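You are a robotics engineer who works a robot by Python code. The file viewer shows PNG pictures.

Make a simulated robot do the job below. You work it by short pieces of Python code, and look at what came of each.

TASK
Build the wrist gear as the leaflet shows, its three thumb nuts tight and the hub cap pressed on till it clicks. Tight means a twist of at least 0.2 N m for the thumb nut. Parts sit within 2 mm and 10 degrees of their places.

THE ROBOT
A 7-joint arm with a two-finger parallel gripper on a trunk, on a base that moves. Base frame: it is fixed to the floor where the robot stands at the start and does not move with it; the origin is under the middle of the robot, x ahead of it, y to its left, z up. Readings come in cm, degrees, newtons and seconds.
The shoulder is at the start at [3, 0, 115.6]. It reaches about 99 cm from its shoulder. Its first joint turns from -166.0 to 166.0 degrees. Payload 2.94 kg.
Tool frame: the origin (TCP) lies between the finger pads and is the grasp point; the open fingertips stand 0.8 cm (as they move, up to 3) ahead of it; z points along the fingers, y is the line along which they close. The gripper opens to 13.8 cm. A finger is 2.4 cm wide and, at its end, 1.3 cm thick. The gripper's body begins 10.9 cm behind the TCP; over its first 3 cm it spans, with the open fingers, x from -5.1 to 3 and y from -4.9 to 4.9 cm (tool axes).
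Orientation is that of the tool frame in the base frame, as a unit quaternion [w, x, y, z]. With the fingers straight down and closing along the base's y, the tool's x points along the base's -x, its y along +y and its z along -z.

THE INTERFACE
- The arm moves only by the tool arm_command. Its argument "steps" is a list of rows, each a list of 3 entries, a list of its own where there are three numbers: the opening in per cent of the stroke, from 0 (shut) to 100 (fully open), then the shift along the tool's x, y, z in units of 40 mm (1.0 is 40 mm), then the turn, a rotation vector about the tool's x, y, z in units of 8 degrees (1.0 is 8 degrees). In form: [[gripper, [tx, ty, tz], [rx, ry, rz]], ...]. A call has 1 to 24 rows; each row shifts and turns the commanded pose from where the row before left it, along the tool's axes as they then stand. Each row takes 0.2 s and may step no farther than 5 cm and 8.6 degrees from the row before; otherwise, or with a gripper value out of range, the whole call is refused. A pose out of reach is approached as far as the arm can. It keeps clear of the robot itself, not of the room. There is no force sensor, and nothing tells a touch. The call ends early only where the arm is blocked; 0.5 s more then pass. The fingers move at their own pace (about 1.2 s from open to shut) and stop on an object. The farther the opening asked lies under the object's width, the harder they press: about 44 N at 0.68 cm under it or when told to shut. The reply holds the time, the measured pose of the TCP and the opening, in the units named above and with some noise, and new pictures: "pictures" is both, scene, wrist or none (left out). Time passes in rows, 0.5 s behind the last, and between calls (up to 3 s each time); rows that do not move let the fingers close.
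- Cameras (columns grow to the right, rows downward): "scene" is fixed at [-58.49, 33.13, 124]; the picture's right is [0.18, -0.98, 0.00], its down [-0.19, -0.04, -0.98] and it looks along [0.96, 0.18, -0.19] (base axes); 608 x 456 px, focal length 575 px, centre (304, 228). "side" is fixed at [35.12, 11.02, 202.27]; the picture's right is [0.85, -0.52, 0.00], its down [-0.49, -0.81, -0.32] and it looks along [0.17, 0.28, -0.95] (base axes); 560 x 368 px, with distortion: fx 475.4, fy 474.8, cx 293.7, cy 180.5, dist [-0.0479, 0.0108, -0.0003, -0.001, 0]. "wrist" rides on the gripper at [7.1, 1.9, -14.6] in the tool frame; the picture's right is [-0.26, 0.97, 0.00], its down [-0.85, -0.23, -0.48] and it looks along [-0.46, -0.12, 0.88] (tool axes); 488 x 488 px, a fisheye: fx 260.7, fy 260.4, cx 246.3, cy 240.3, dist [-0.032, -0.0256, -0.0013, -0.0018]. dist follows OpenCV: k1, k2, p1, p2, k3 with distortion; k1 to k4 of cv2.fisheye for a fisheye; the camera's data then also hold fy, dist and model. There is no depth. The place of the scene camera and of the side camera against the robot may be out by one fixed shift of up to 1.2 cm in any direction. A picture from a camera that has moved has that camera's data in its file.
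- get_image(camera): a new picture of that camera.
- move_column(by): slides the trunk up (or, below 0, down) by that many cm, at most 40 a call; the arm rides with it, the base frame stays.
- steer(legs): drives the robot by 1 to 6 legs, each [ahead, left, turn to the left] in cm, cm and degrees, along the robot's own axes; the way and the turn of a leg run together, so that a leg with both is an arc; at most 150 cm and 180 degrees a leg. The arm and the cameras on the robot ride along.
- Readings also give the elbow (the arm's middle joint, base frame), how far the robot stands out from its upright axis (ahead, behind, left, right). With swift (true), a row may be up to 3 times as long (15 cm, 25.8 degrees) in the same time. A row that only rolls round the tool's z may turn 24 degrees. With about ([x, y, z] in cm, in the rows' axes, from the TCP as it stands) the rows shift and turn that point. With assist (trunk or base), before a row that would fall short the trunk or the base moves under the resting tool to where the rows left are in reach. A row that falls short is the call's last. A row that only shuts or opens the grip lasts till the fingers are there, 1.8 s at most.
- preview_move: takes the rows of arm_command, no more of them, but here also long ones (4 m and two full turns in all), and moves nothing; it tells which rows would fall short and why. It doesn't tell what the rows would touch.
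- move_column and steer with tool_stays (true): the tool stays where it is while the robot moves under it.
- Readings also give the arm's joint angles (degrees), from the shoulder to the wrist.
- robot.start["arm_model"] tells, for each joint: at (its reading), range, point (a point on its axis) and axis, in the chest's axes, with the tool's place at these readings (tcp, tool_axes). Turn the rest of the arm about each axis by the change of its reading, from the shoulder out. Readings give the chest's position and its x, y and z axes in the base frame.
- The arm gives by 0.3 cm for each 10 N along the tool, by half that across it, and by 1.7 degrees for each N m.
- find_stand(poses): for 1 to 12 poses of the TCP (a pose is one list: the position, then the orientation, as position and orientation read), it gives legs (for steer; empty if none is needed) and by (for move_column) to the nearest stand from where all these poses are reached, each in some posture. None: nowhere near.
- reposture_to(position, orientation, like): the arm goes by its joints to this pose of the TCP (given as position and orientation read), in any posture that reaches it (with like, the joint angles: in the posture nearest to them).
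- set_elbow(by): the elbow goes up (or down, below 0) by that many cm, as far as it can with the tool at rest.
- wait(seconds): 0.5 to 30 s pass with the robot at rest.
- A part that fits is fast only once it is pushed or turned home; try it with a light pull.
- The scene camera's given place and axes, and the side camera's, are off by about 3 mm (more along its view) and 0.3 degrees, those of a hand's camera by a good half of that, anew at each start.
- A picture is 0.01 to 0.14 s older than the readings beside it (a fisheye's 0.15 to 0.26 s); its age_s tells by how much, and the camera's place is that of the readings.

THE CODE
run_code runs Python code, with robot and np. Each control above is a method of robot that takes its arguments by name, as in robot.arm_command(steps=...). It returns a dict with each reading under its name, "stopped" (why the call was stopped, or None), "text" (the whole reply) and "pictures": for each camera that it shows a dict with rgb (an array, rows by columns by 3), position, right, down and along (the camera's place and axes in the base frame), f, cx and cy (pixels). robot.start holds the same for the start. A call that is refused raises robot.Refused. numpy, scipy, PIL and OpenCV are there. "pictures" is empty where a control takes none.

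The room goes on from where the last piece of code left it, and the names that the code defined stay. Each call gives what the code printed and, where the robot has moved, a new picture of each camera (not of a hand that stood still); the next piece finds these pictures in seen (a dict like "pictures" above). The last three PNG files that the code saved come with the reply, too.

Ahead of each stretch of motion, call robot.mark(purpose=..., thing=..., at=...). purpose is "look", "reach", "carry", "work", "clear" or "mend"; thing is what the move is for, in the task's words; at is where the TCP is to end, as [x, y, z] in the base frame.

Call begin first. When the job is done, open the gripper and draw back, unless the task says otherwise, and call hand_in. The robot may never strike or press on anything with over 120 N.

Request:
begin()

```text
The code runs in /workdir/runs/start0.
time_s: 0.0
position: [44.8, -14.25, 113.01]
orientation: [-0.001, 0.0, 1.0, 0.0]
gripper_width: 13.79
joint angles: [6.5, 11.8, -14.3, 100.6, 3.1, 68.0, -21.7]
elbow: [13.23, -1.91, 150.32]
trunk travel left (down, up): [-37.6, 7.8]
robot x, y, heading: [0.3, -0.14, -0.3]
stands out: [49.9, 28.3, 28.3, 28.3]
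chest position: [0.01, 0.05, 115.69]
chest axes: [[1.0, 0.0, 0.0], [0.0, 1.0, 0.0], [0.0, 0.0, 1.0]]
at 0 s; pictures: scene, wrist, side
```

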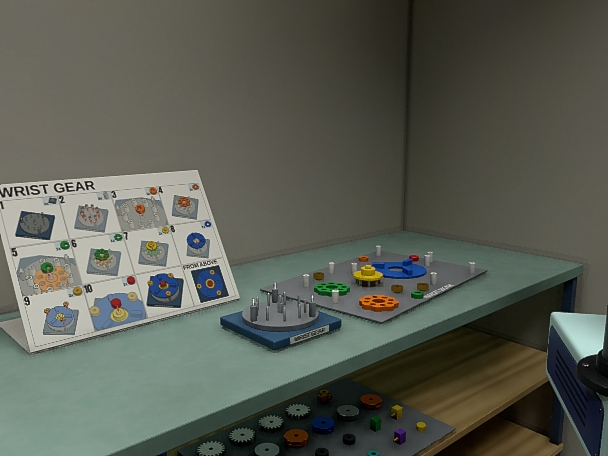

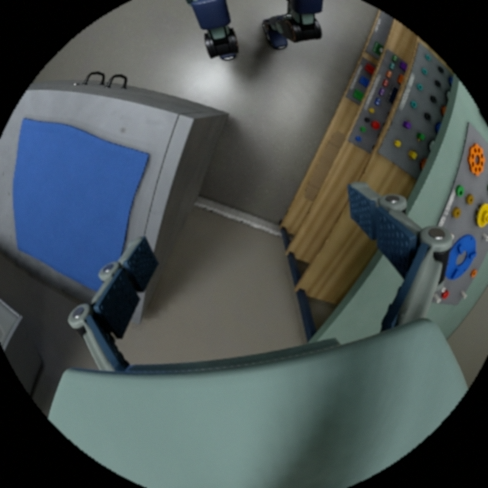

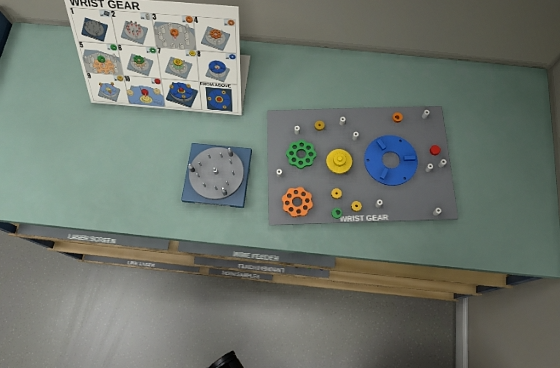

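```python
from PIL import Image
import cv2
print(robot.start.keys())
for k,v in robot.start.items():
    if k!='pictures': print(k, v)
P=robot.start['pictures']
for c in P:
    print(c,{k:v for k,v in P[c].items() if k!='rgb'})
def crop(rgb,x0,y0,x1,y1,s,name):
    im=Image.fromarray(rgb[y0:y1,x0:x1]).resize(((x1-x0)*s,(y1-y0)*s),Image.BICUBIC); im.save(name)
crop(P['scene']['rgb'],0,160,250,360,5,'a.png')
crop(P['side']['rgb'],60,0,260,120,6,'b.png')
crop(P['side']['rgb'],170,95,470,235,5,'c.png')
```

```text
dict_keys(['stopped', 'text', 'time_s', 'position', 'orientation', 'gripper_width', 'joint angles', 'elbow', 'trunk travel left (down, up)', 'robot x, y, heading', 'stands out', 'chest position', 'chest axes', 'pictures', 'arm_model'])
stopped None
text time_s: 0.0
position: [44.8, -14.25, 113.01]
orientation: [-0.001, 0.0, 1.0, 0.0]
gripper_width: 13.79
joint angles: [6.5, 11.8, -14.3, 100.6, 3.1, 68.0, -21.7]
elbow: [13.23, -1.91, 150.32]
trunk travel left (down, up): [-37.6, 7.8]
robot x, y, heading: [0.3, -0.14, -0.3]
stands out: [49.9, 28.3, 28.3, 28.3]
chest position: [0.01, 0.05, 115.69]
chest axes: [[1.0, 0.0, 0.0], [0.0, 1.0, 0.0], [0.0, 0.0, 1.0]]
time_s 0.0
position [44.8, -14.25, 113.01]
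orientation [-0.001, 0.0, 1.0, 0.0]
gripper_width 13.79
joint angles [6.5, 11.8, -14.3, 100.6, 3.1, 68.0, -21.7]
elbow [13.23, -1.91, 150.32]
trunk travel left (down, up) [-37.6, 7.8]
robot x, y, heading [0.3, -0.14, -0.3]
stands out [49.9, 28.3, 28.3, 28.3]
chest position [0.01, 0.05, 115.69]
chest axes [[1.0, 0.0, 0.0], [0.0, 1.0, 0.0], [0.0, 0.0, 1.0]]
arm_model {'at': [6.48, 11.76, -14.31, 100.58, 3.13, 68.03, -21.69], 'range': [[-164.0, 164.0], [-84.0, 118.0], [-147.0, 147.0], [2.0, 147.0], [-164.0, 164.0], [-115.0, 115.0], [-172.0, 172.0]], 'point': [[3.0, 0.0, -14.0], [3.0, 0.0, 0.0], [5.19, -0.25, 10.57], [13.42, -2.03, 34.57], [24.33, -6.17, 33.55], [44.84, -14.32, 24.65], [44.84, -14.32, 17.65]], 'axis': [[0.0, 0.0, -1.0], [0.1129, 0.9936, 0.0], [0.2025, -0.023, 0.979], [0.3498, 0.9355, -0.0504], [0.8619, -0.3425, -0.374], [0.3694, 0.9293, 0.0003], [0.0003, 0.0002, -1.0]], 'slides': [False, False, False, False, False, False, False], 'tcp': [44.85, -14.31, -2.55], 'tool_axes': [[-1.0, -0.0002, -0.0003], [-0.0002, 1.0, 0.0002], [0.0003, 0.0002, -1.0]]}
scene {'position': array([-58.49,  33.13, 124.  ]), 'right': array([ 0.1834, -0.983 ,  0.    ]), 'down': array([-0.1903, -0.0355, -0.9811]), 'along': array([ 0.9645,  0.1799, -0.1936]), 'f': 575.4, 'cx': 304.0, 'cy': 228.0, 'age_s': 0.032}
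wrist {'position': array([ 37.77, -12.47, 127.43]), 'right': array([2.615e-01, 9.652e-01, 5.000e-04]), 'down': array([ 0.8486, -0.2302,  0.4764]), 'along': array([ 0.46  , -0.1242, -0.8792]), 'f': 260.7, 'cx': 246.3, 'cy': 240.3, 'fy': 260.4, 'dist': array([-0.032 , -0.0256, -0.0013, -0.0018]), 'model': 'fisheye', 'age_s': 0.26}
side {'position': array([ 35.12,  11.02, 202.27]), 'right': array([ 0.853, -0.522,  0.   ]), 'down': array([-0.4939, -0.8071, -0.3233]), 'along': array([ 0.1688,  0.2758, -0.9463]), 'f': 475.4, 'cx': 293.7, 'cy': 180.5, 'fy': 474.8, 'dist': array([-0.0479,  0.0108, -0.0003, -0.001 ,  0.    ]), 'model': 'radial', 'age_s': 0.041}
at 0 s; pictures: a.png, b.png, c.png
```

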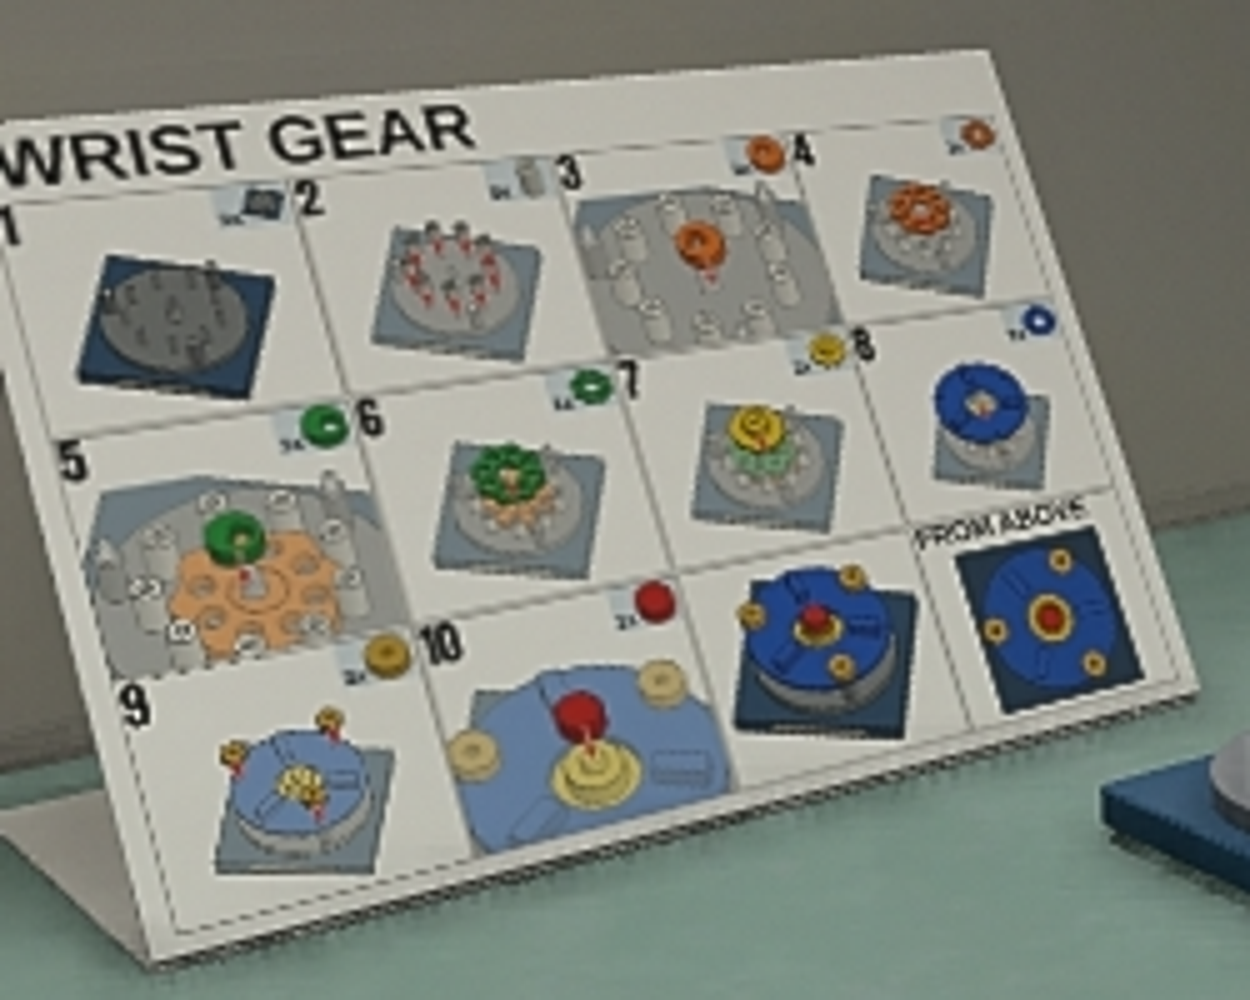

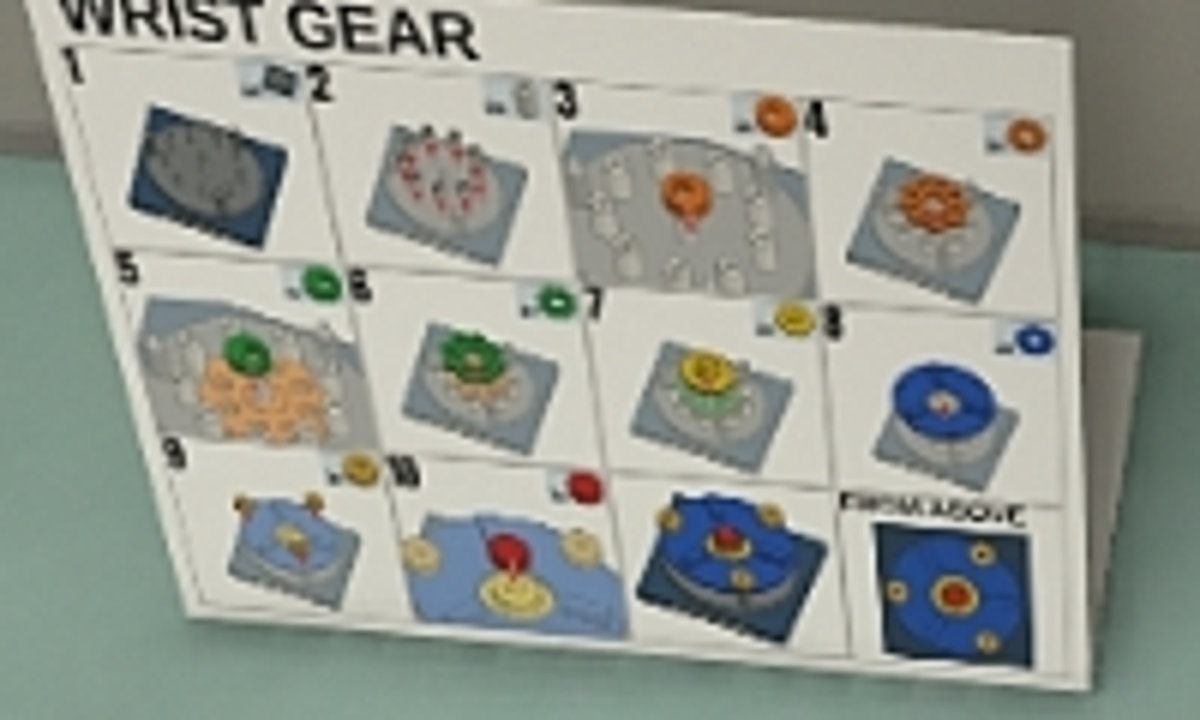

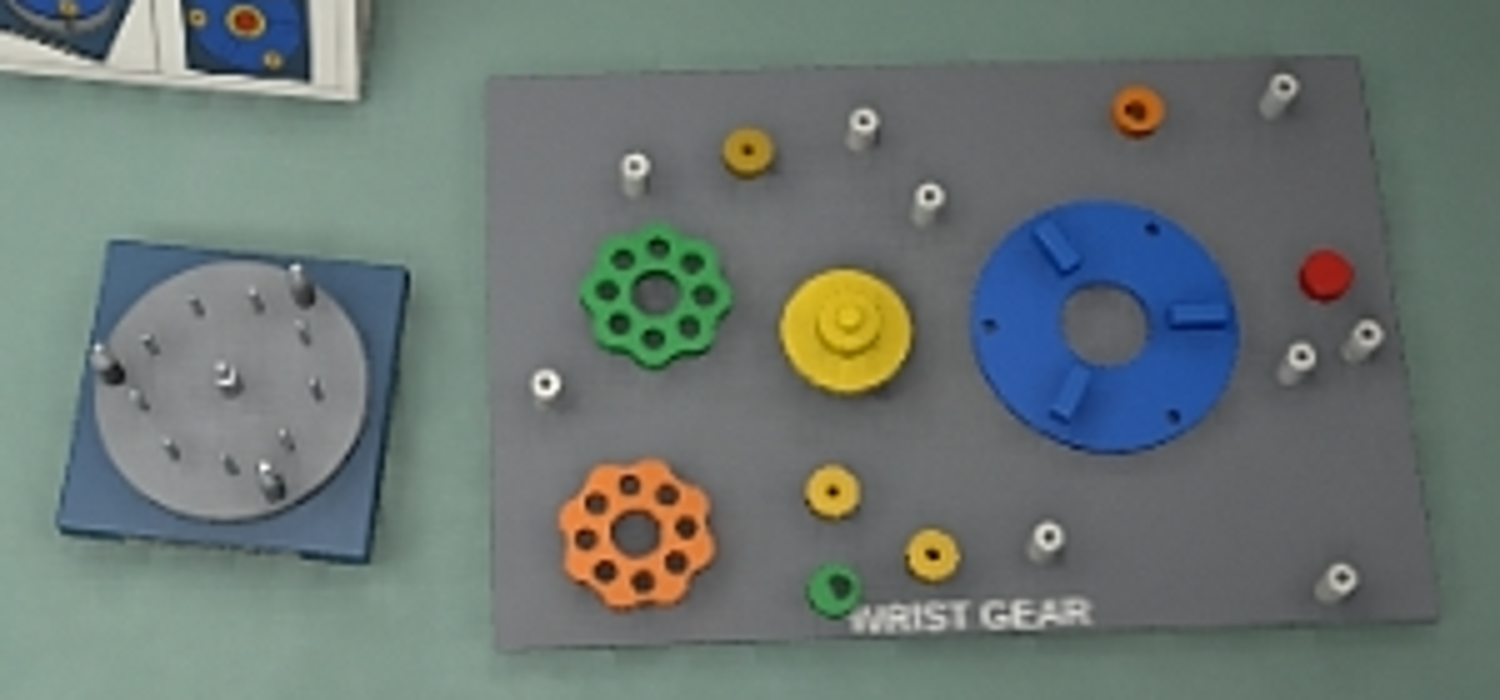

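```python
import time
def avg(cam,n=12):
    L=[];d=None
    for i in range(n):
        r=robot.get_image(camera=cam)
        d=r['pictures'][cam]; L.append(d['rgb'].astype(np.float32))
    d=dict(d); d['rgb']=np.mean(L,0); d['L']=L
    return d
t=time.time()
SC0=avg('scene',16); SD0=avg('side',16)
print(time.time()-t)
print([float(np.std(SC0['L'][i]-SC0['rgb'])) for i in range(4)],[float(np.std(SD0['L'][i]-SD0['rgb'])) for i in range(4)])
def crop(rgb,x0,y0,x1,y1,s,name,g=1.0):
    a=np.clip(rgb[y0:y1,x0:x1].astype(np.float32),0,255)
    a=cv2.resize(a,None,fx=s,fy=s,interpolation=cv2.INTER_LANCZOS4)
    a=255*(np.clip(a,0,255)/255)**g
    Image.fromarray(a.astype(np.uint8)).save(name)
crop(SC0['rgb'],0,180,130,300,10,'a.png')
crop(SC0['rgb'],100,175,240,335,8,'b.png')
crop(SC0['rgb'],210,235,490,355,5,'c.png',0.8)
print(robot.get_image(camera='side')['text'])
```

```text
14.25984001159668
[0.7407284379005432, 0.7417023777961731, 0.740207314491272, 0.7413416504859924] [0.7467859387397766, 0.74769127368927, 0.7461431622505188, 0.7478456497192383]
taken
at 0 s; pictures: a.png, b.png, c.png
```

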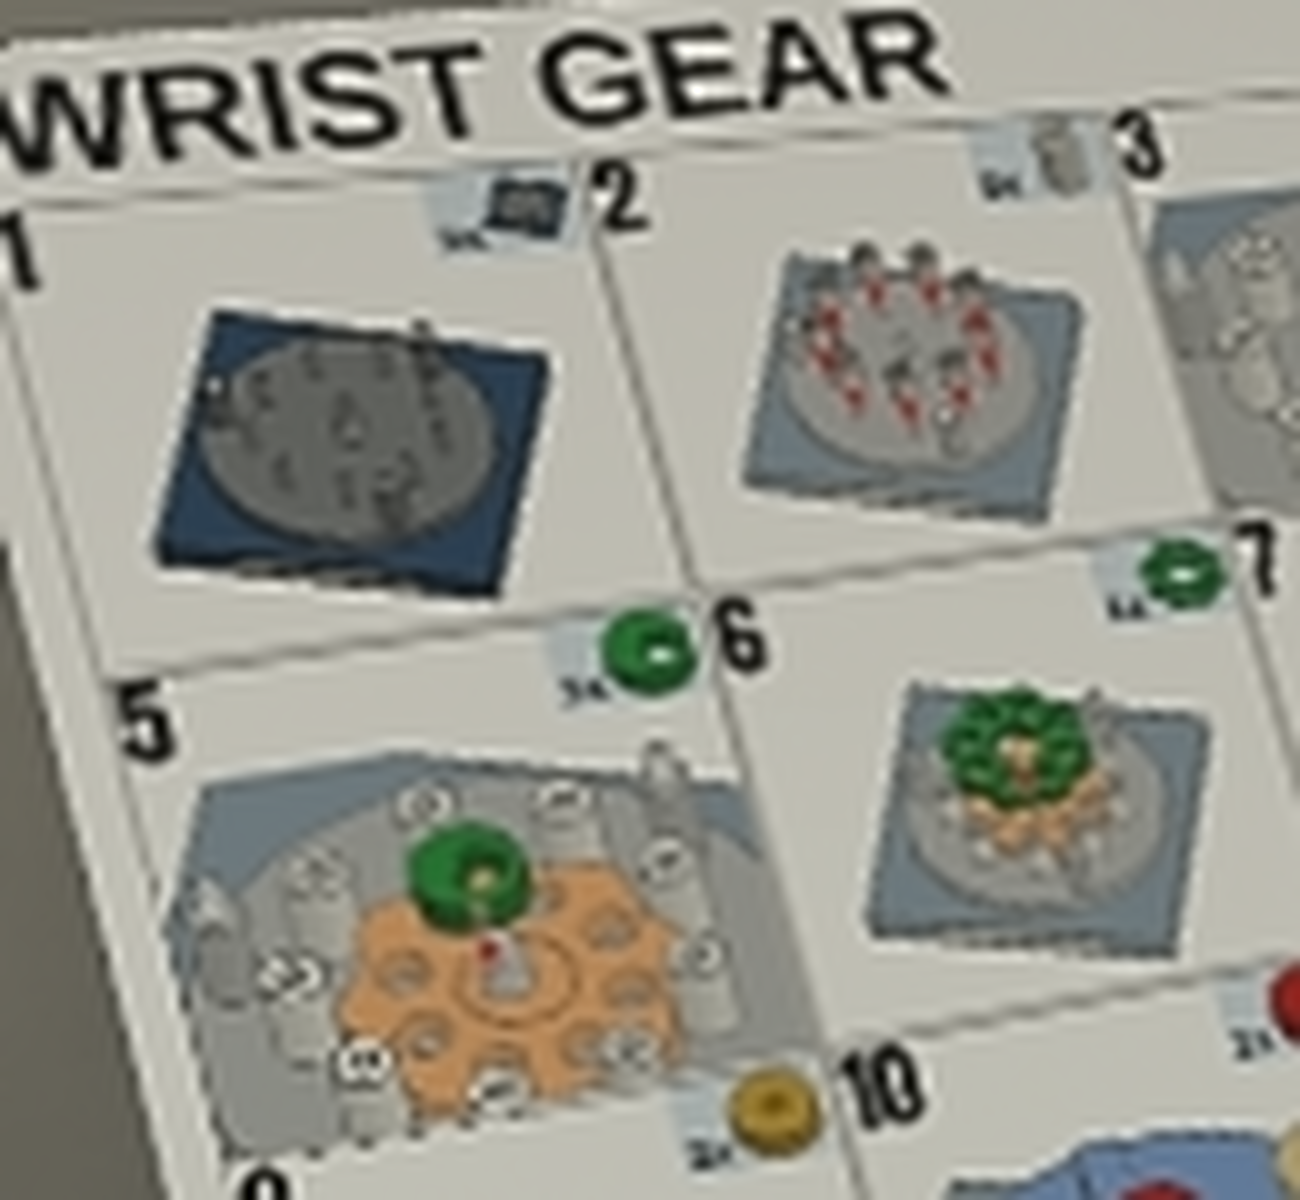

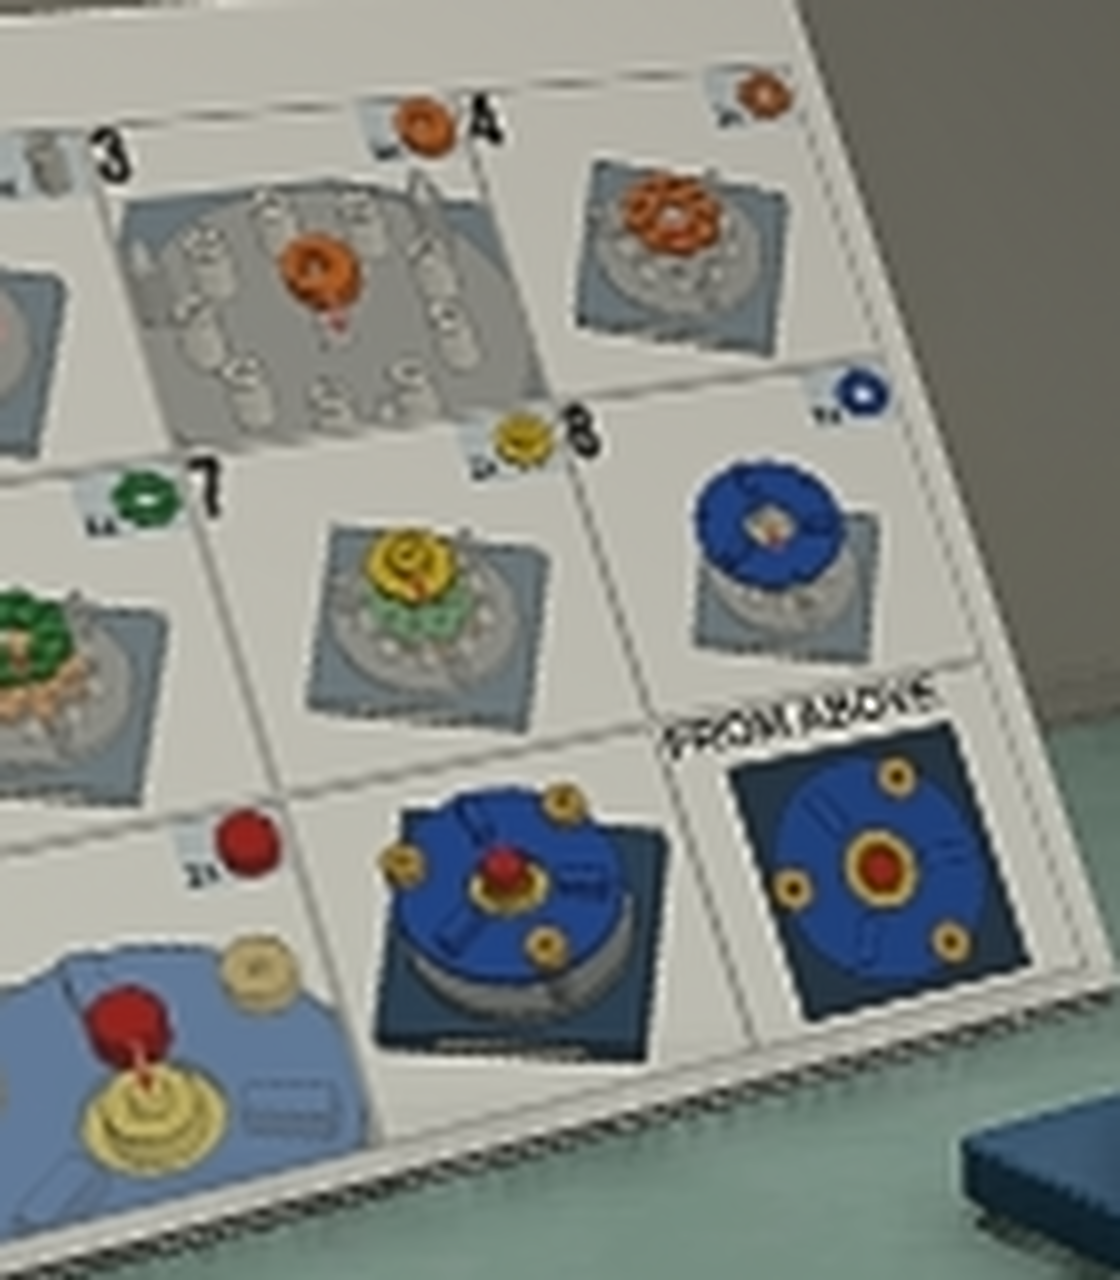

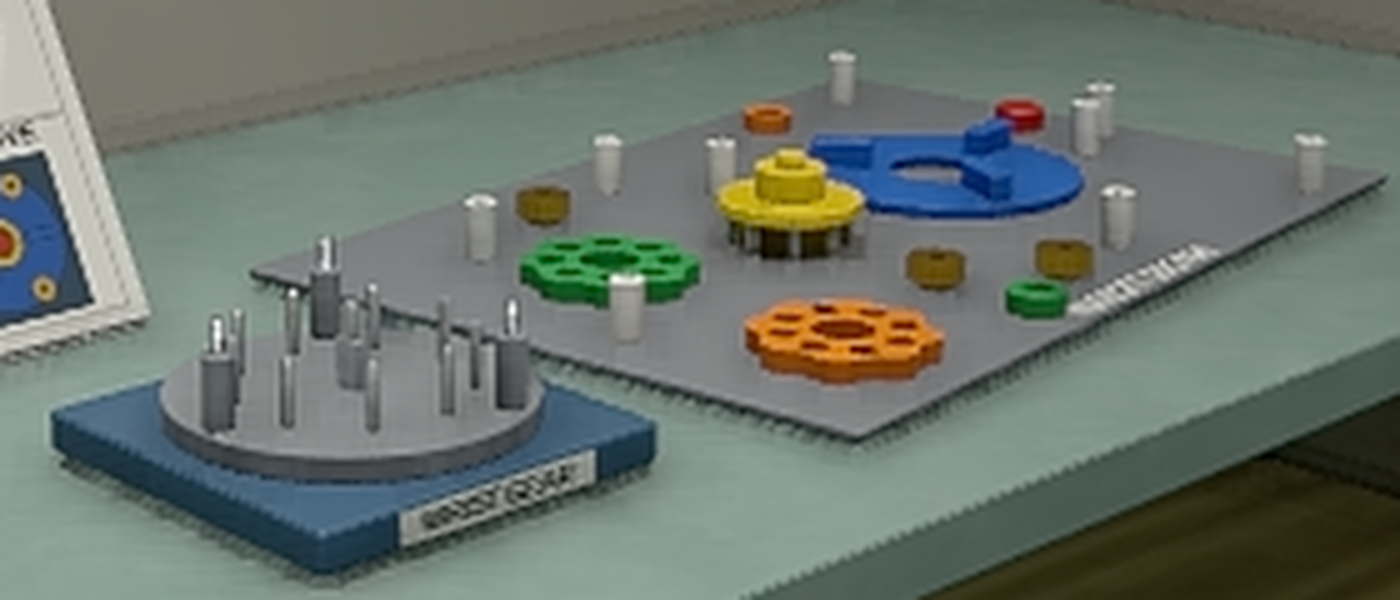

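```python
crop(SD0['rgb'],178,135,258,215,14,'a.png',0.8)
crop(SD0['rgb'],270,110,370,225,11,'b.png',0.8)
crop(SD0['rgb'],360,102,460,225,11,'c.png',0.8)
```

```text
at 0 s; pictures: a.png, b.png, c.png
```

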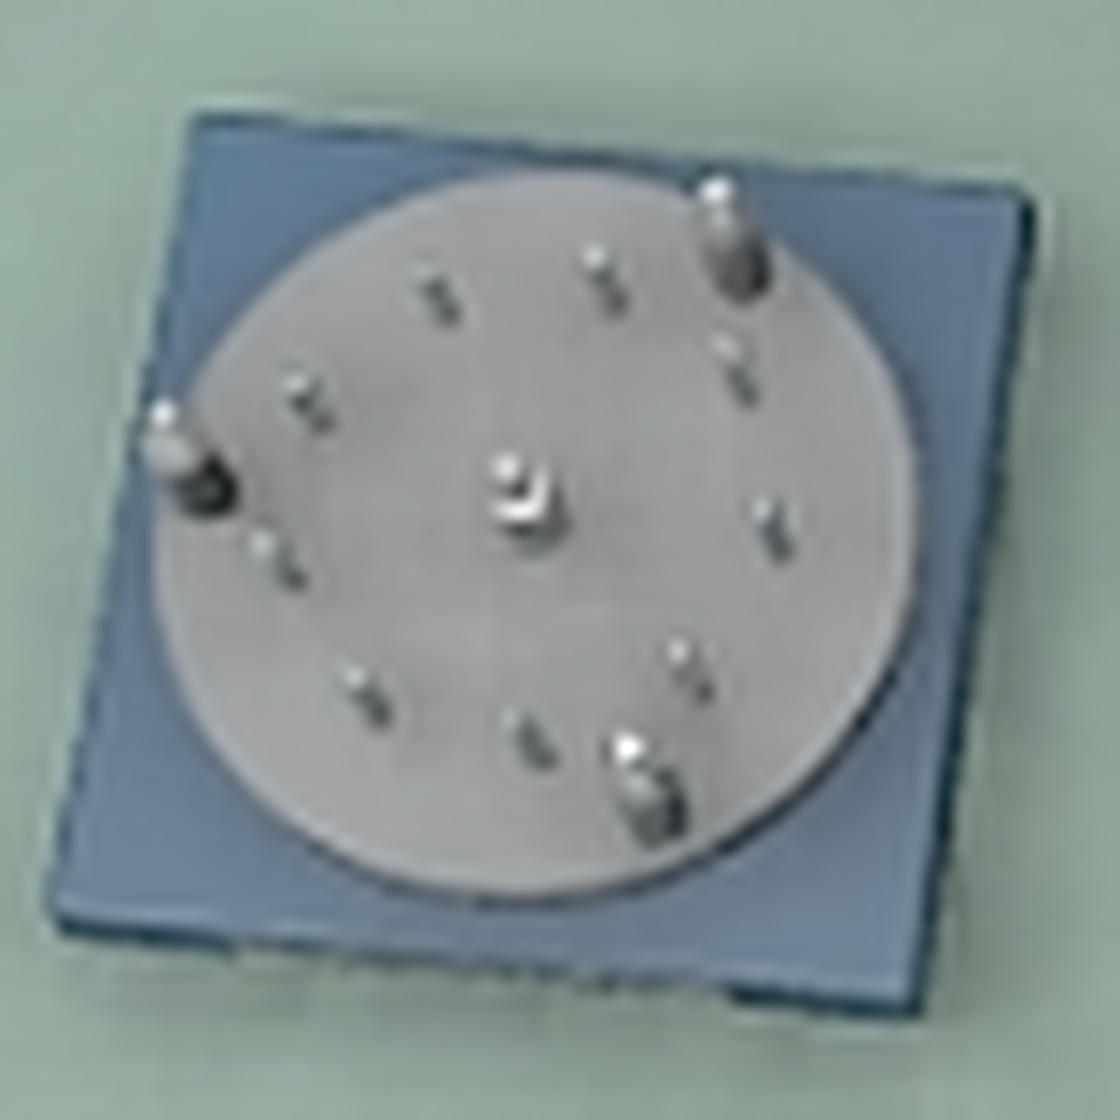

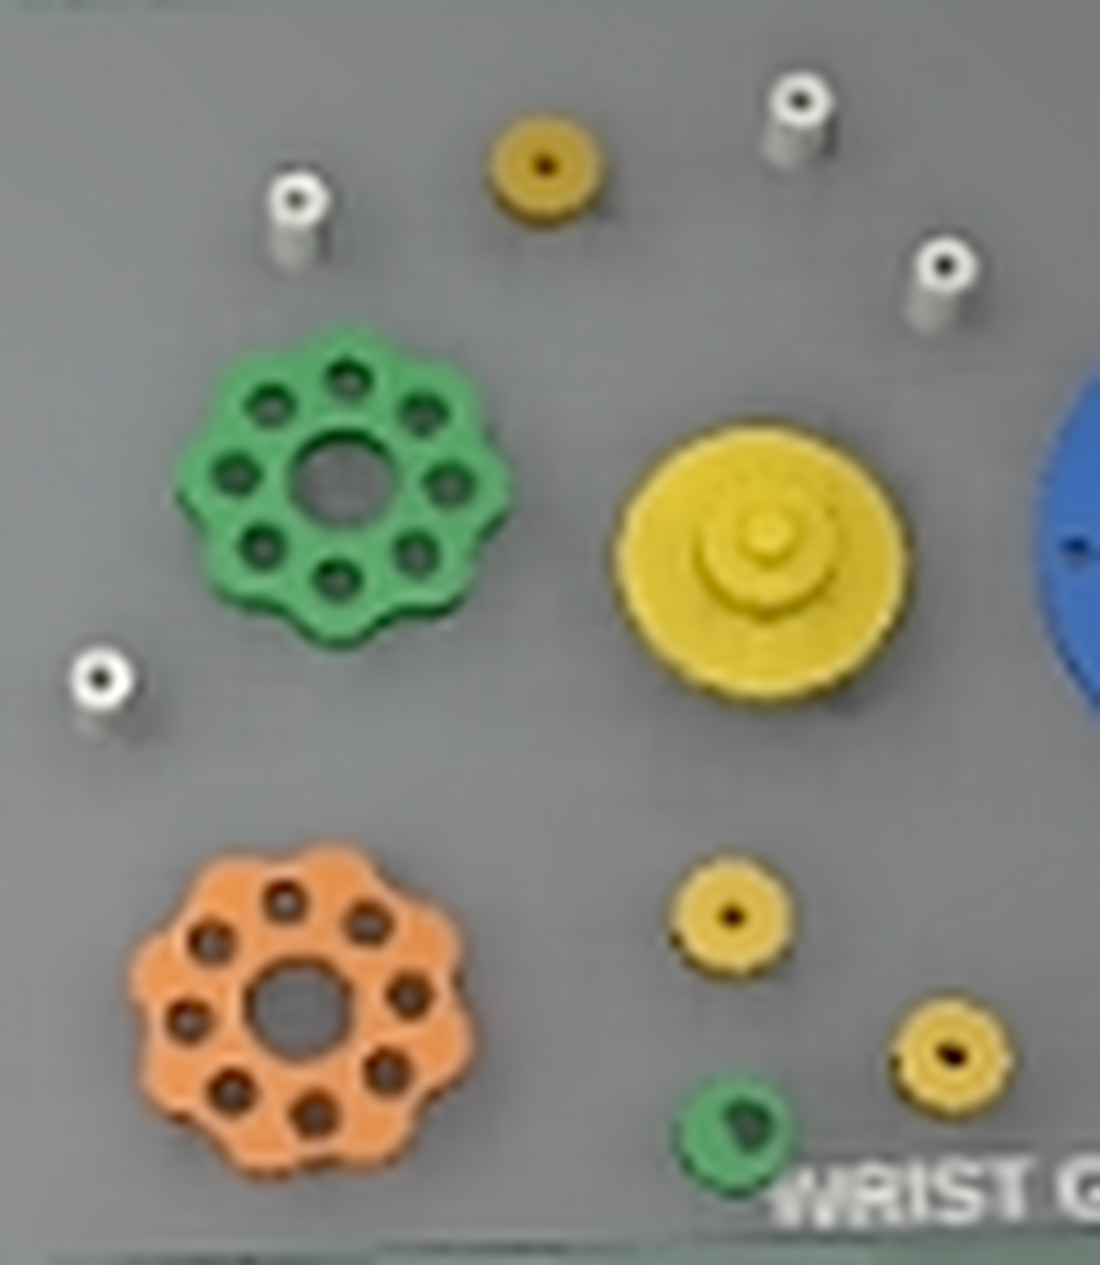

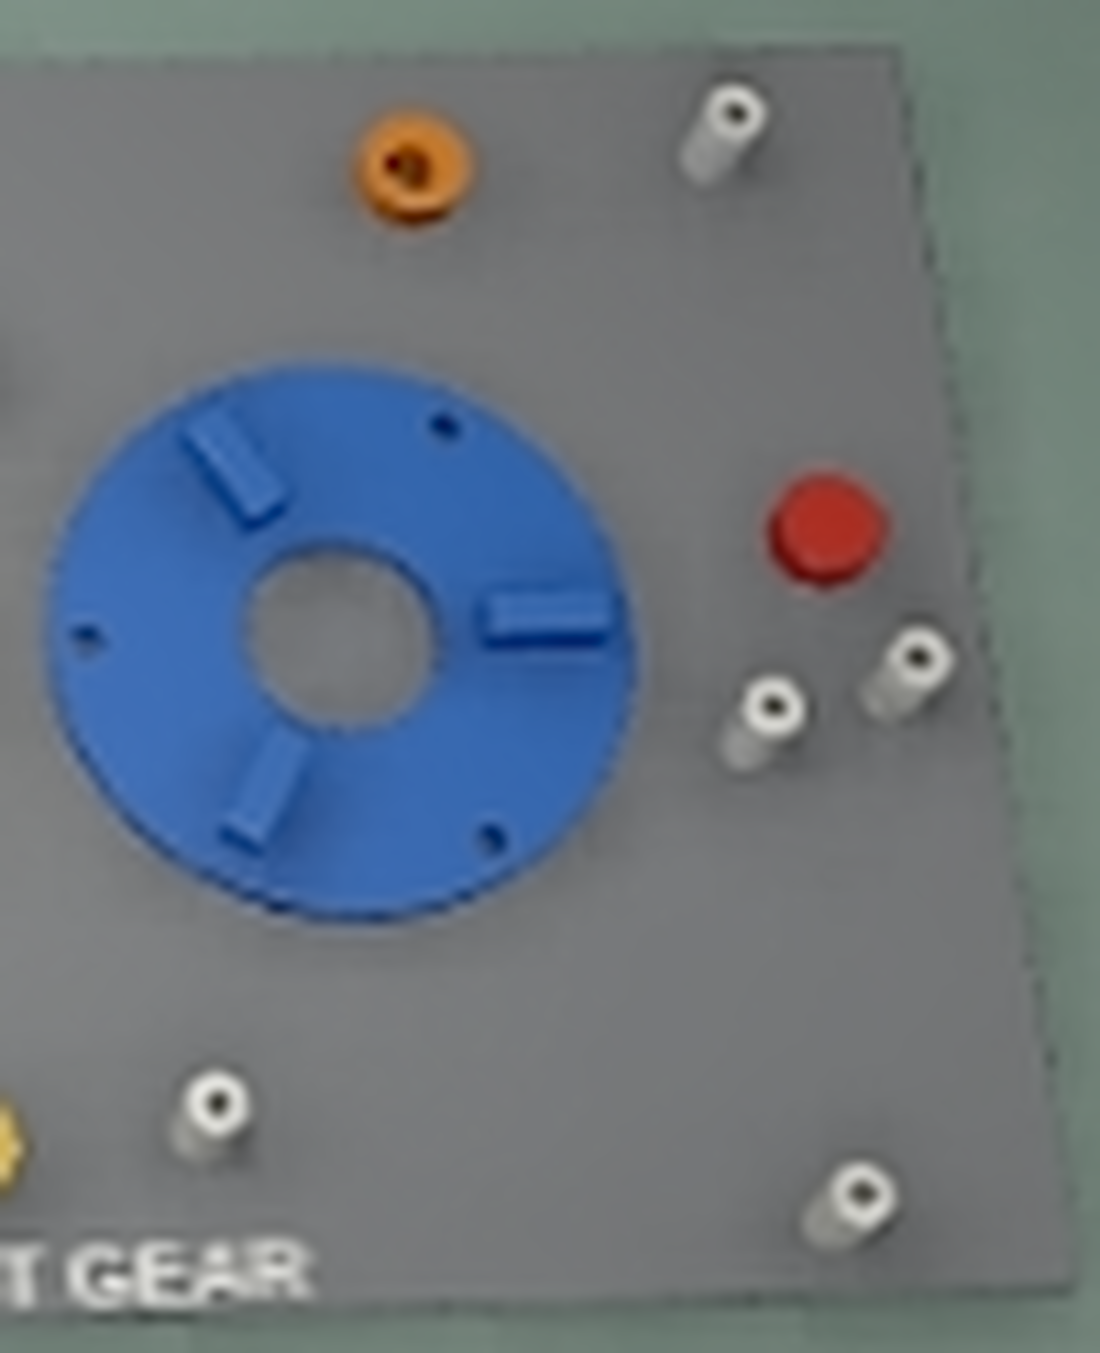

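```python
crop(SC0['rgb'],215,275,345,355,11,'a.png',0.8)
crop(SC0['rgb'],295,240,405,325,13,'b.png',0.8)
crop(SC0['rgb'],385,240,495,310,13,'c.png',0.8)
```

```text
at 0 s; pictures: a.png, b.png, c.png
```

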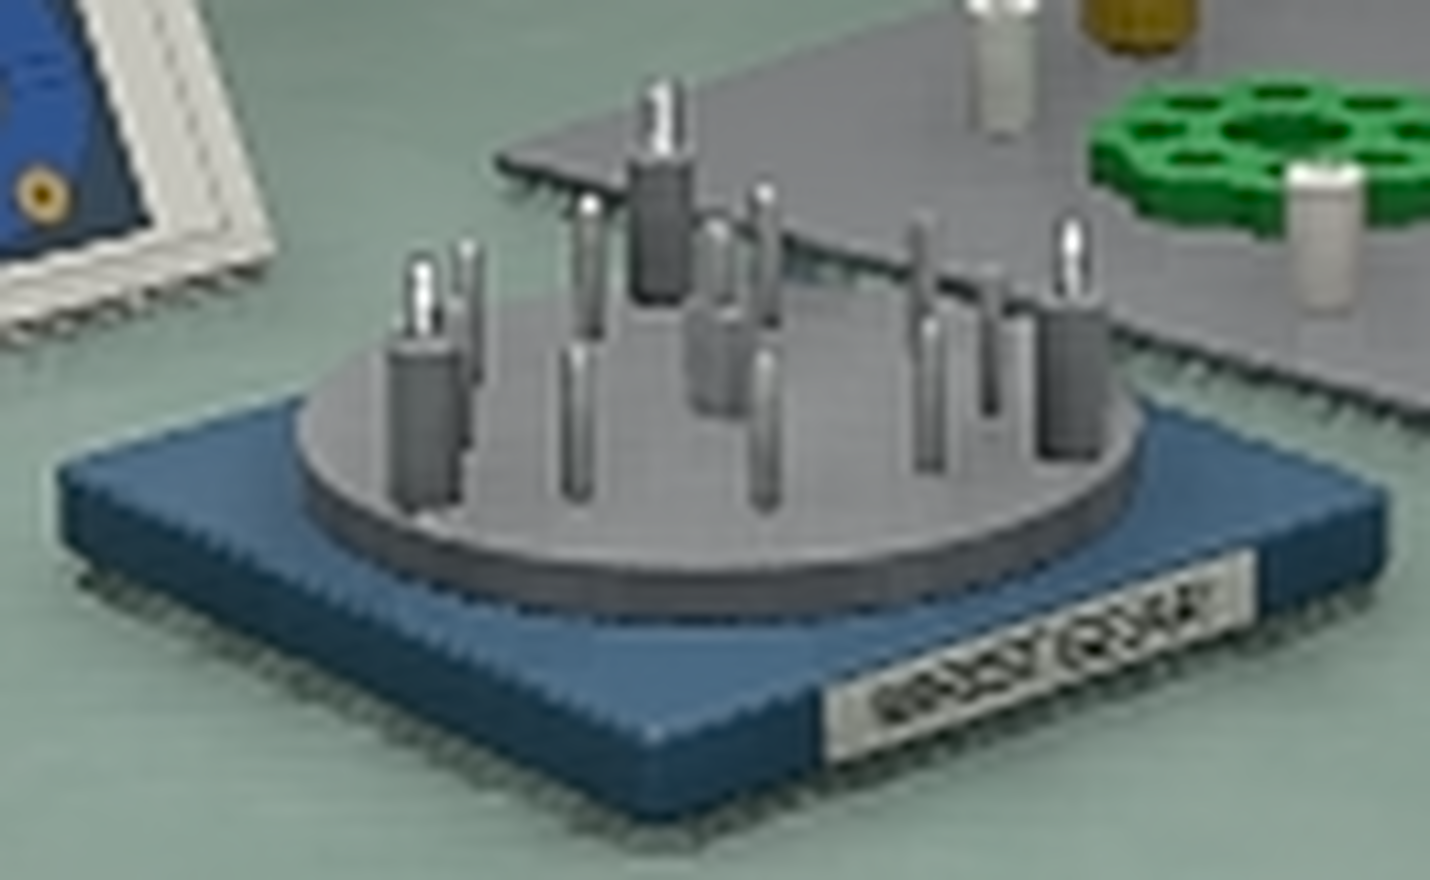

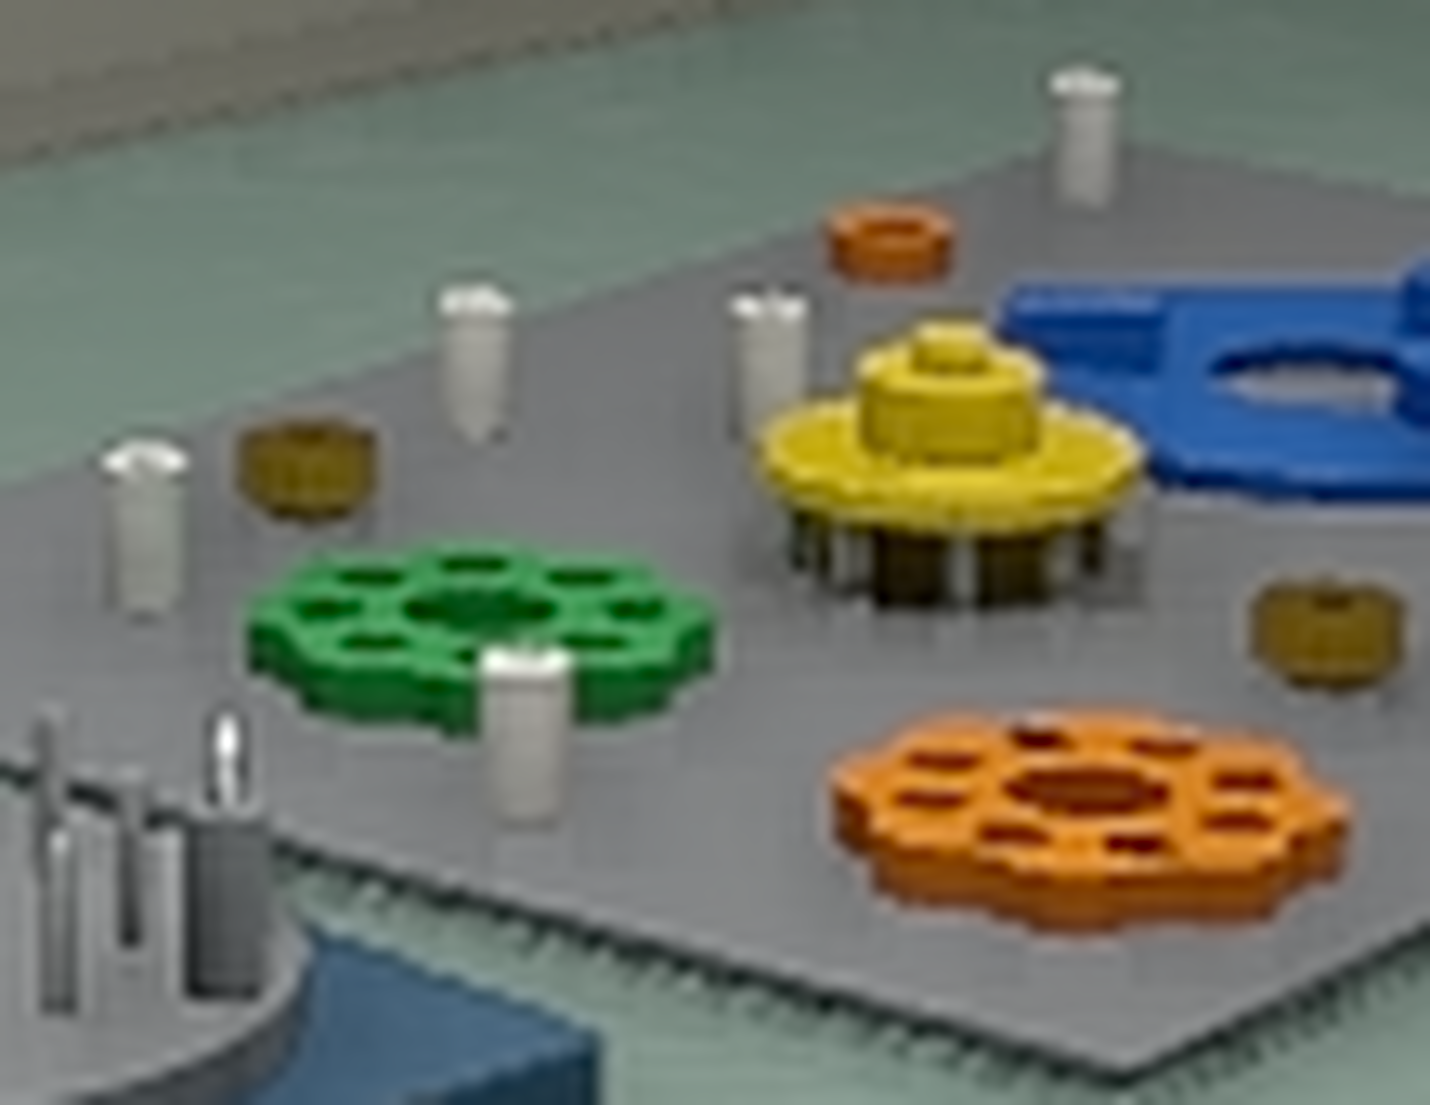

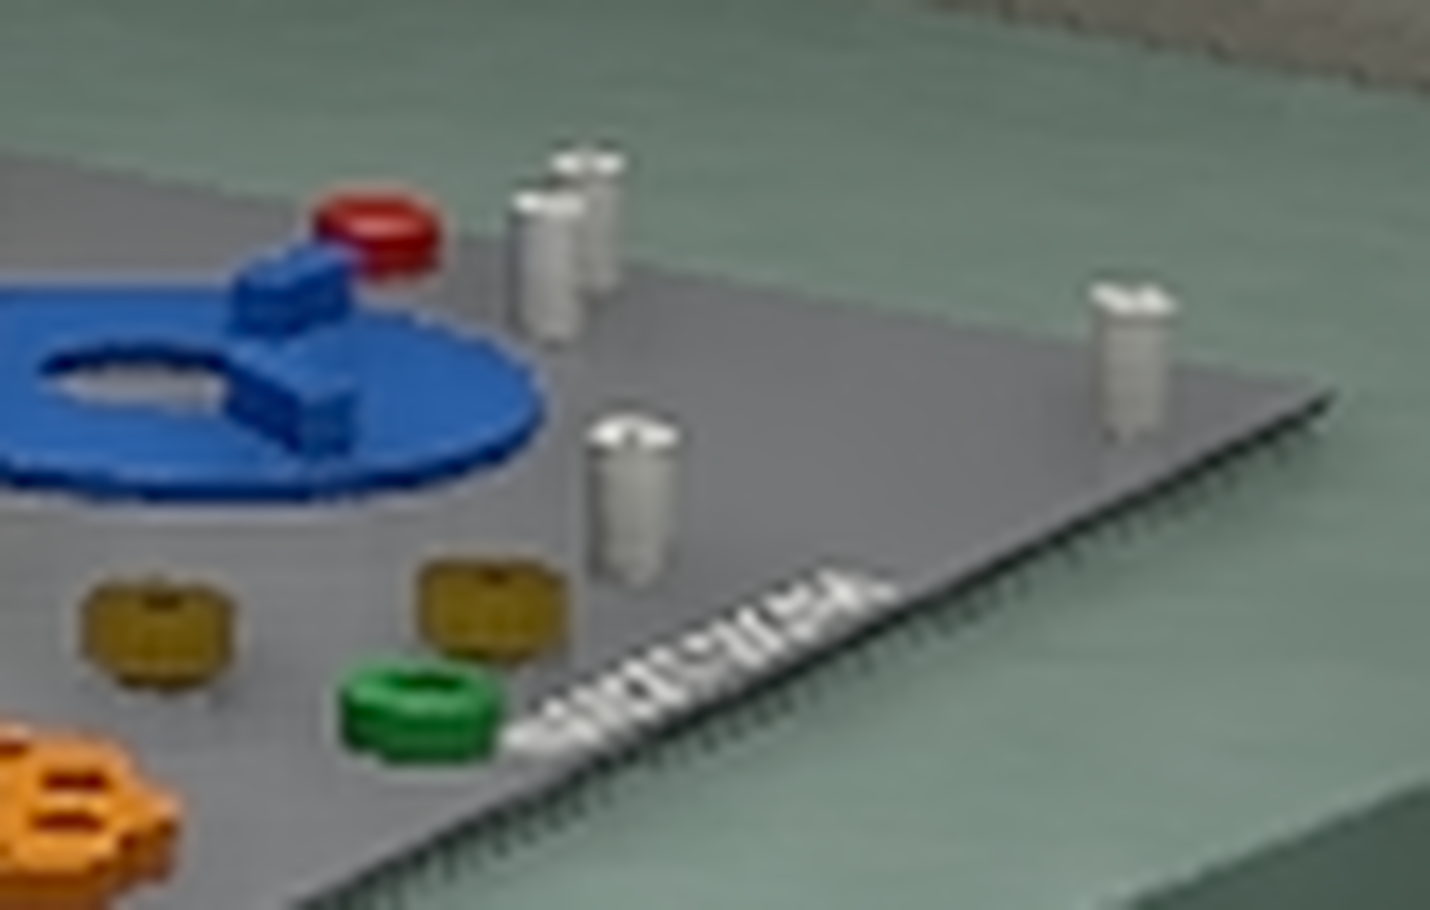

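```python
from scipy.spatial.transform import Rotation as Rot
from scipy.optimize import least_squares
def Rc(c): return np.array([c['right'],c['down'],c['along']],float)
def proj(c,X):
    X=np.atleast_2d(np.asarray(X,float)); q=(X-c['position'])@Rc(c).T
    m=c.get('model'); fx=c['f']; fy=c.get('fy',fx)
    if m=='fisheye':
        r=np.hypot(q[:,0],q[:,1])+1e-12; th=np.arctan2(r,q[:,2]); k=c['dist']
        td=th*(1+k[0]*th**2+k[1]*th**4+k[2]*th**6+k[3]*th**8)
        x=q[:,0]/r*td; y=q[:,1]/r*td
    else:
        x=q[:,0]/q[:,2]; y=q[:,1]/q[:,2]
        if m=='radial':
            k1,k2,p1,p2,k3=c['dist']; r2=x*x+y*y; g=1+k1*r2+k2*r2**2+k3*r2**3
            x,y=x*g+2*p1*x*y+p2*(r2+2*x*x), y*g+p1*(r2+2*y*y)+2*p2*x*y
    return np.c_[fx*x+c['cx'],fy*y+c['cy']]
def ray(c,uv):
    uv=np.atleast_2d(np.asarray(uv,float)); fx=c['f']; fy=c.get('fy',fx)
    x=(uv[:,0]-c['cx'])/fx; y=(uv[:,1]-c['cy'])/fy; m=c.get('model')
    if m=='fisheye':
        td=np.hypot(x,y)+1e-12; th=td.copy(); k=c['dist']
        for i in range(20): th=td/(1+k[0]*th**2+k[1]*th**4+k[2]*th**6+k[3]*th**8)
        q=np.c_[x/td*np.sin(th),y/td*np.sin(th),np.cos(th)]
    else:
        if m=='radial':
            k1,k2,p1,p2,k3=c['dist']; x0,y0=x.copy(),y.copy()
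            for i in range(20):
                r2=x*x+y*y; g=1+k1*r2+k2*r2**2+k3*r2**3
                x,y=(x0-2*p1*x*y-p2*(r2+2*x*x))/g,(y0-p1*(r2+2*y*y)-2*p2*x*y)/g
        q=np.c_[x,y,np.ones_like(x)]; q/=np.linalg.norm(q,axis=1)[:,None]
    return q@Rc(c)
def onz(c,uv,z):
    d=ray(c,uv); t=(z-c['position'][2])/d[:,2]; return c['position']+d*t[:,None]
def tri(obs):
    A=np.zeros((3,3));b=np.zeros(3)
    for c,uv in obs:
        d=ray(c,uv)[0]; M=np.eye(3)-np.outer(d,d); A+=M; b+=M@c['position']
    X=np.linalg.solve(A,b)
    return X,[ (proj(c,X)[0]-uv).round(2) for c,uv in obs]
def U(x0,y0,s): return lambda x,y: np.array([x0+x/s,y0+y/s])
sa,sb,sc=U(178,135,14),U(270,110,11),U(360,102,11)
ca,cb,cc=U(215,275,11),U(295,240,13),U(385,240,13)
OBS={'R1':(sb(297,199),cb(146,460)),'R2':(sb(800,100),cb(476,300)),'R3':(sb(945,264),cb(769,305)),'R4':(sb(101,678),cb(527,660)),
'R5':(sc(735,112),cb(1085,82)),'R6':(sc(918,656),cc(588,162)),'R7':(sc(773,706),cc(549,202)),'R8':(sc(217,1102),cc(633,433)),'R9':(sc(862,1193),cc(1133,298)),
'N1':(sb(545,165),cb(308,436)),'N2':(sb(733,915),cb(1330,598)),'N3':(sb(952,1055),cc(493,575)),
'gd':(sb(343,478),cb(480,608)),'od':(sb(299,1008),cb(1088,790)),'hubtop':(sb(768,533),cb(952,333)),
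'oe':(sc(415,163),cb(890,222)),'ge':(sb(736,1128),cc(421,686)),'cap':(sc(829,524),cc(377,214)),'cover':(sc(341,633),cc(150,372)),
'shaft':(sa(507,468),ca(716,225)),'stA':(sa(163,412),ca(421,262)),'stB':(sa(716,190),ca(661,85)),'stC':(sa(626,746),ca(1072,222)),
'cornerFL':(sa(52,908),ca(655,735)),'cornerFR':(sa(918,990),ca(1390,497)),'cornerBL':(sa(194,118),ca(60,470)),
'matFR':(sc(1078,1290),cc(1335,392))}
T0={}
for k,(a,b) in OBS.items():
    X,e=tri([(SD0,a),(SC0,b)]); T0[k]=X; print(k,X.round(2),e)
```

```text
R1 [63.71 55.72 88.78] [array([0.72, 0.96]), array([-1.3 , -0.45])]
R2 [75.38 51.62 88.81] [array([0.74, 1.01]), array([-1.27, -0.4 ])]
R3 [75.93 46.22 88.82] [array([0.73, 1.03]), array([-1.3 , -0.37])]
R4 [53.47 47.75 88.78] [array([0.66, 0.92]), array([-1.33, -0.42])]
R5 [95.7  41.6  88.78] [array([0.83, 1.18]), array([-1.36, -0.33])]
R6 [90.85 27.95 88.8 ] [array([0.86, 1.34]), array([-1.57, -0.29])]
R7 [87.17 28.76 88.83] [array([0.79, 1.21]), array([-1.45, -0.27])]
R8 [70.63 27.69 88.76] [array([0.74, 1.23]), array([-1.58, -0.31])]
R9 [81.87 18.25 88.74] [array([0.81, 1.36]), array([-1.66, -0.23])]
N1 [69.57 53.82 87.67] [array([0.68, 0.91]), array([-1.2 , -0.39])]
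N2 [63.05 35.55 87.6 ] [array([0.68, 1.07]), array([-1.45, -0.35])]
N3 [65.47 30.11 87.58] [array([0.73, 1.21]), array([-1.62, -0.35])]
gd [61.21 49.57 87.21] [array([0.7 , 0.98]), array([-1.36, -0.43])]
od [53.45 38.98 87.19] [array([0.65, 1.02]), array([-1.47, -0.4 ])]
hubtop [68.06 42.24 90.52] [array([0.64, 0.92]), array([-1.21, -0.32])]
oe [88.95 45.04 87.25] [array([0.73, 1.01]), array([-1.22, -0.31])]
ge [60.43 31.32 87.14] [array([0.73, 1.23]), array([-1.69, -0.38])]
cap [91.83 32.02 87.3 ] [array([0.81, 1.21]), array([-1.43, -0.29])]
cover [80.42 36.1  86.8 ] [array([0.54, 0.74]), array([-0.95, -0.19])]
shaft [39.7  56.07 91.63] [array([0.49, 0.59]), array([-0.95, -0.35])]
stA [34.99 59.86 92.31] [array([0.63, 0.74]), array([-1.23, -0.5 ])]
stB [45.4  58.43 92.28] [array([0.69, 0.85]), array([-1.3, -0.5])]
stC [38.99 50.06 92.3 ] [array([0.72, 0.99]), array([-1.55, -0.55])]
cornerFL [28.83 54.63 87.18] [array([0.66, 0.84]), array([-1.5 , -0.57])]
cornerFR [41.42 45.11 87.03] [array([0.73, 1.1 ]), array([-1.73, -0.55])]
cornerBL [38.21 67.12 87.17] [array([0.6 , 0.67]), array([-1.14, -0.47])]
matFR [85.85 13.97 86.05] [array([0.75, 1.25]), array([-1.54, -0.18])]
at 0 s; pictures: none, as the robot has not moved
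```

```python
W0=avg('wrist',4)
crop(W0['rgb'],0,0,488,488,2,'a.png',0.8)
crop(SD0['rgb'],0,0,560,368,2,'b.png',0.7)
crop(SC0['rgb'],0,0,608,456,2,'c.png',0.7)
E=onz(SD0,[[2,221],[280,249],[558,276]],85.9); print('edge',E)
d=E[2]-E[0]; d/=np.linalg.norm(d); print(d,np.degrees(np.arctan2(d[1],d[0])))
print('scene edge',onz(SC0,[[130,455],[583,265]],85.9))
print('skirting',onz(SD0,[[457,300],[457,366]],0))
print('wrist skirting',onz(W0,[[197,205],[280,233]],0))
for z in (60,70,80,90): print(z,onz(W0,[[228,115],[180,115],[30,88],[143,290]],z).round(0))
```

```text
edge [[-13.33062987  74.44400317  85.9       ]
 [ 43.66042406  31.44369912  85.9       ]
 [ 98.39121046 -10.23618642  85.9       ]]
[ 7.96946436e-01 -6.04049979e-01  1.01370421e-16] -37.16051004875555
scene edge [[ -3.76862182  63.52016848  85.9       ]
 [ 96.05318165 -11.25332889  85.9       ]]
skirting [[101.83560799 -10.69050185   0.        ]
 [ 86.02918355 -31.48818177   0.        ]]
wrist skirting [[ 77.15900796 -50.03072194   0.        ]
 [104.88146285 -11.34659066   0.        ]]
60 [[ 37. -17.  60.]
 [ 33. -29.  60.]
 [ -7. -80.  60.]
 [ 83. -63.  60.]]
70 [[ 37. -16.  70.]
 [ 34. -26.  70.]
 [ -0. -70.  70.]
 [ 76. -55.  70.]]
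80 [[ 37. -16.  80.]
 [ 35. -24.  80.]
 [  6. -60.  80.]
 [ 70. -48.  80.]]
90 [[ 37. -15.  90.]
 [ 35. -22.  90.]
 [ 13. -50.  90.]
 [ 63. -40.  90.]]
at 0 s; pictures: a.png, b.png, c.png
```

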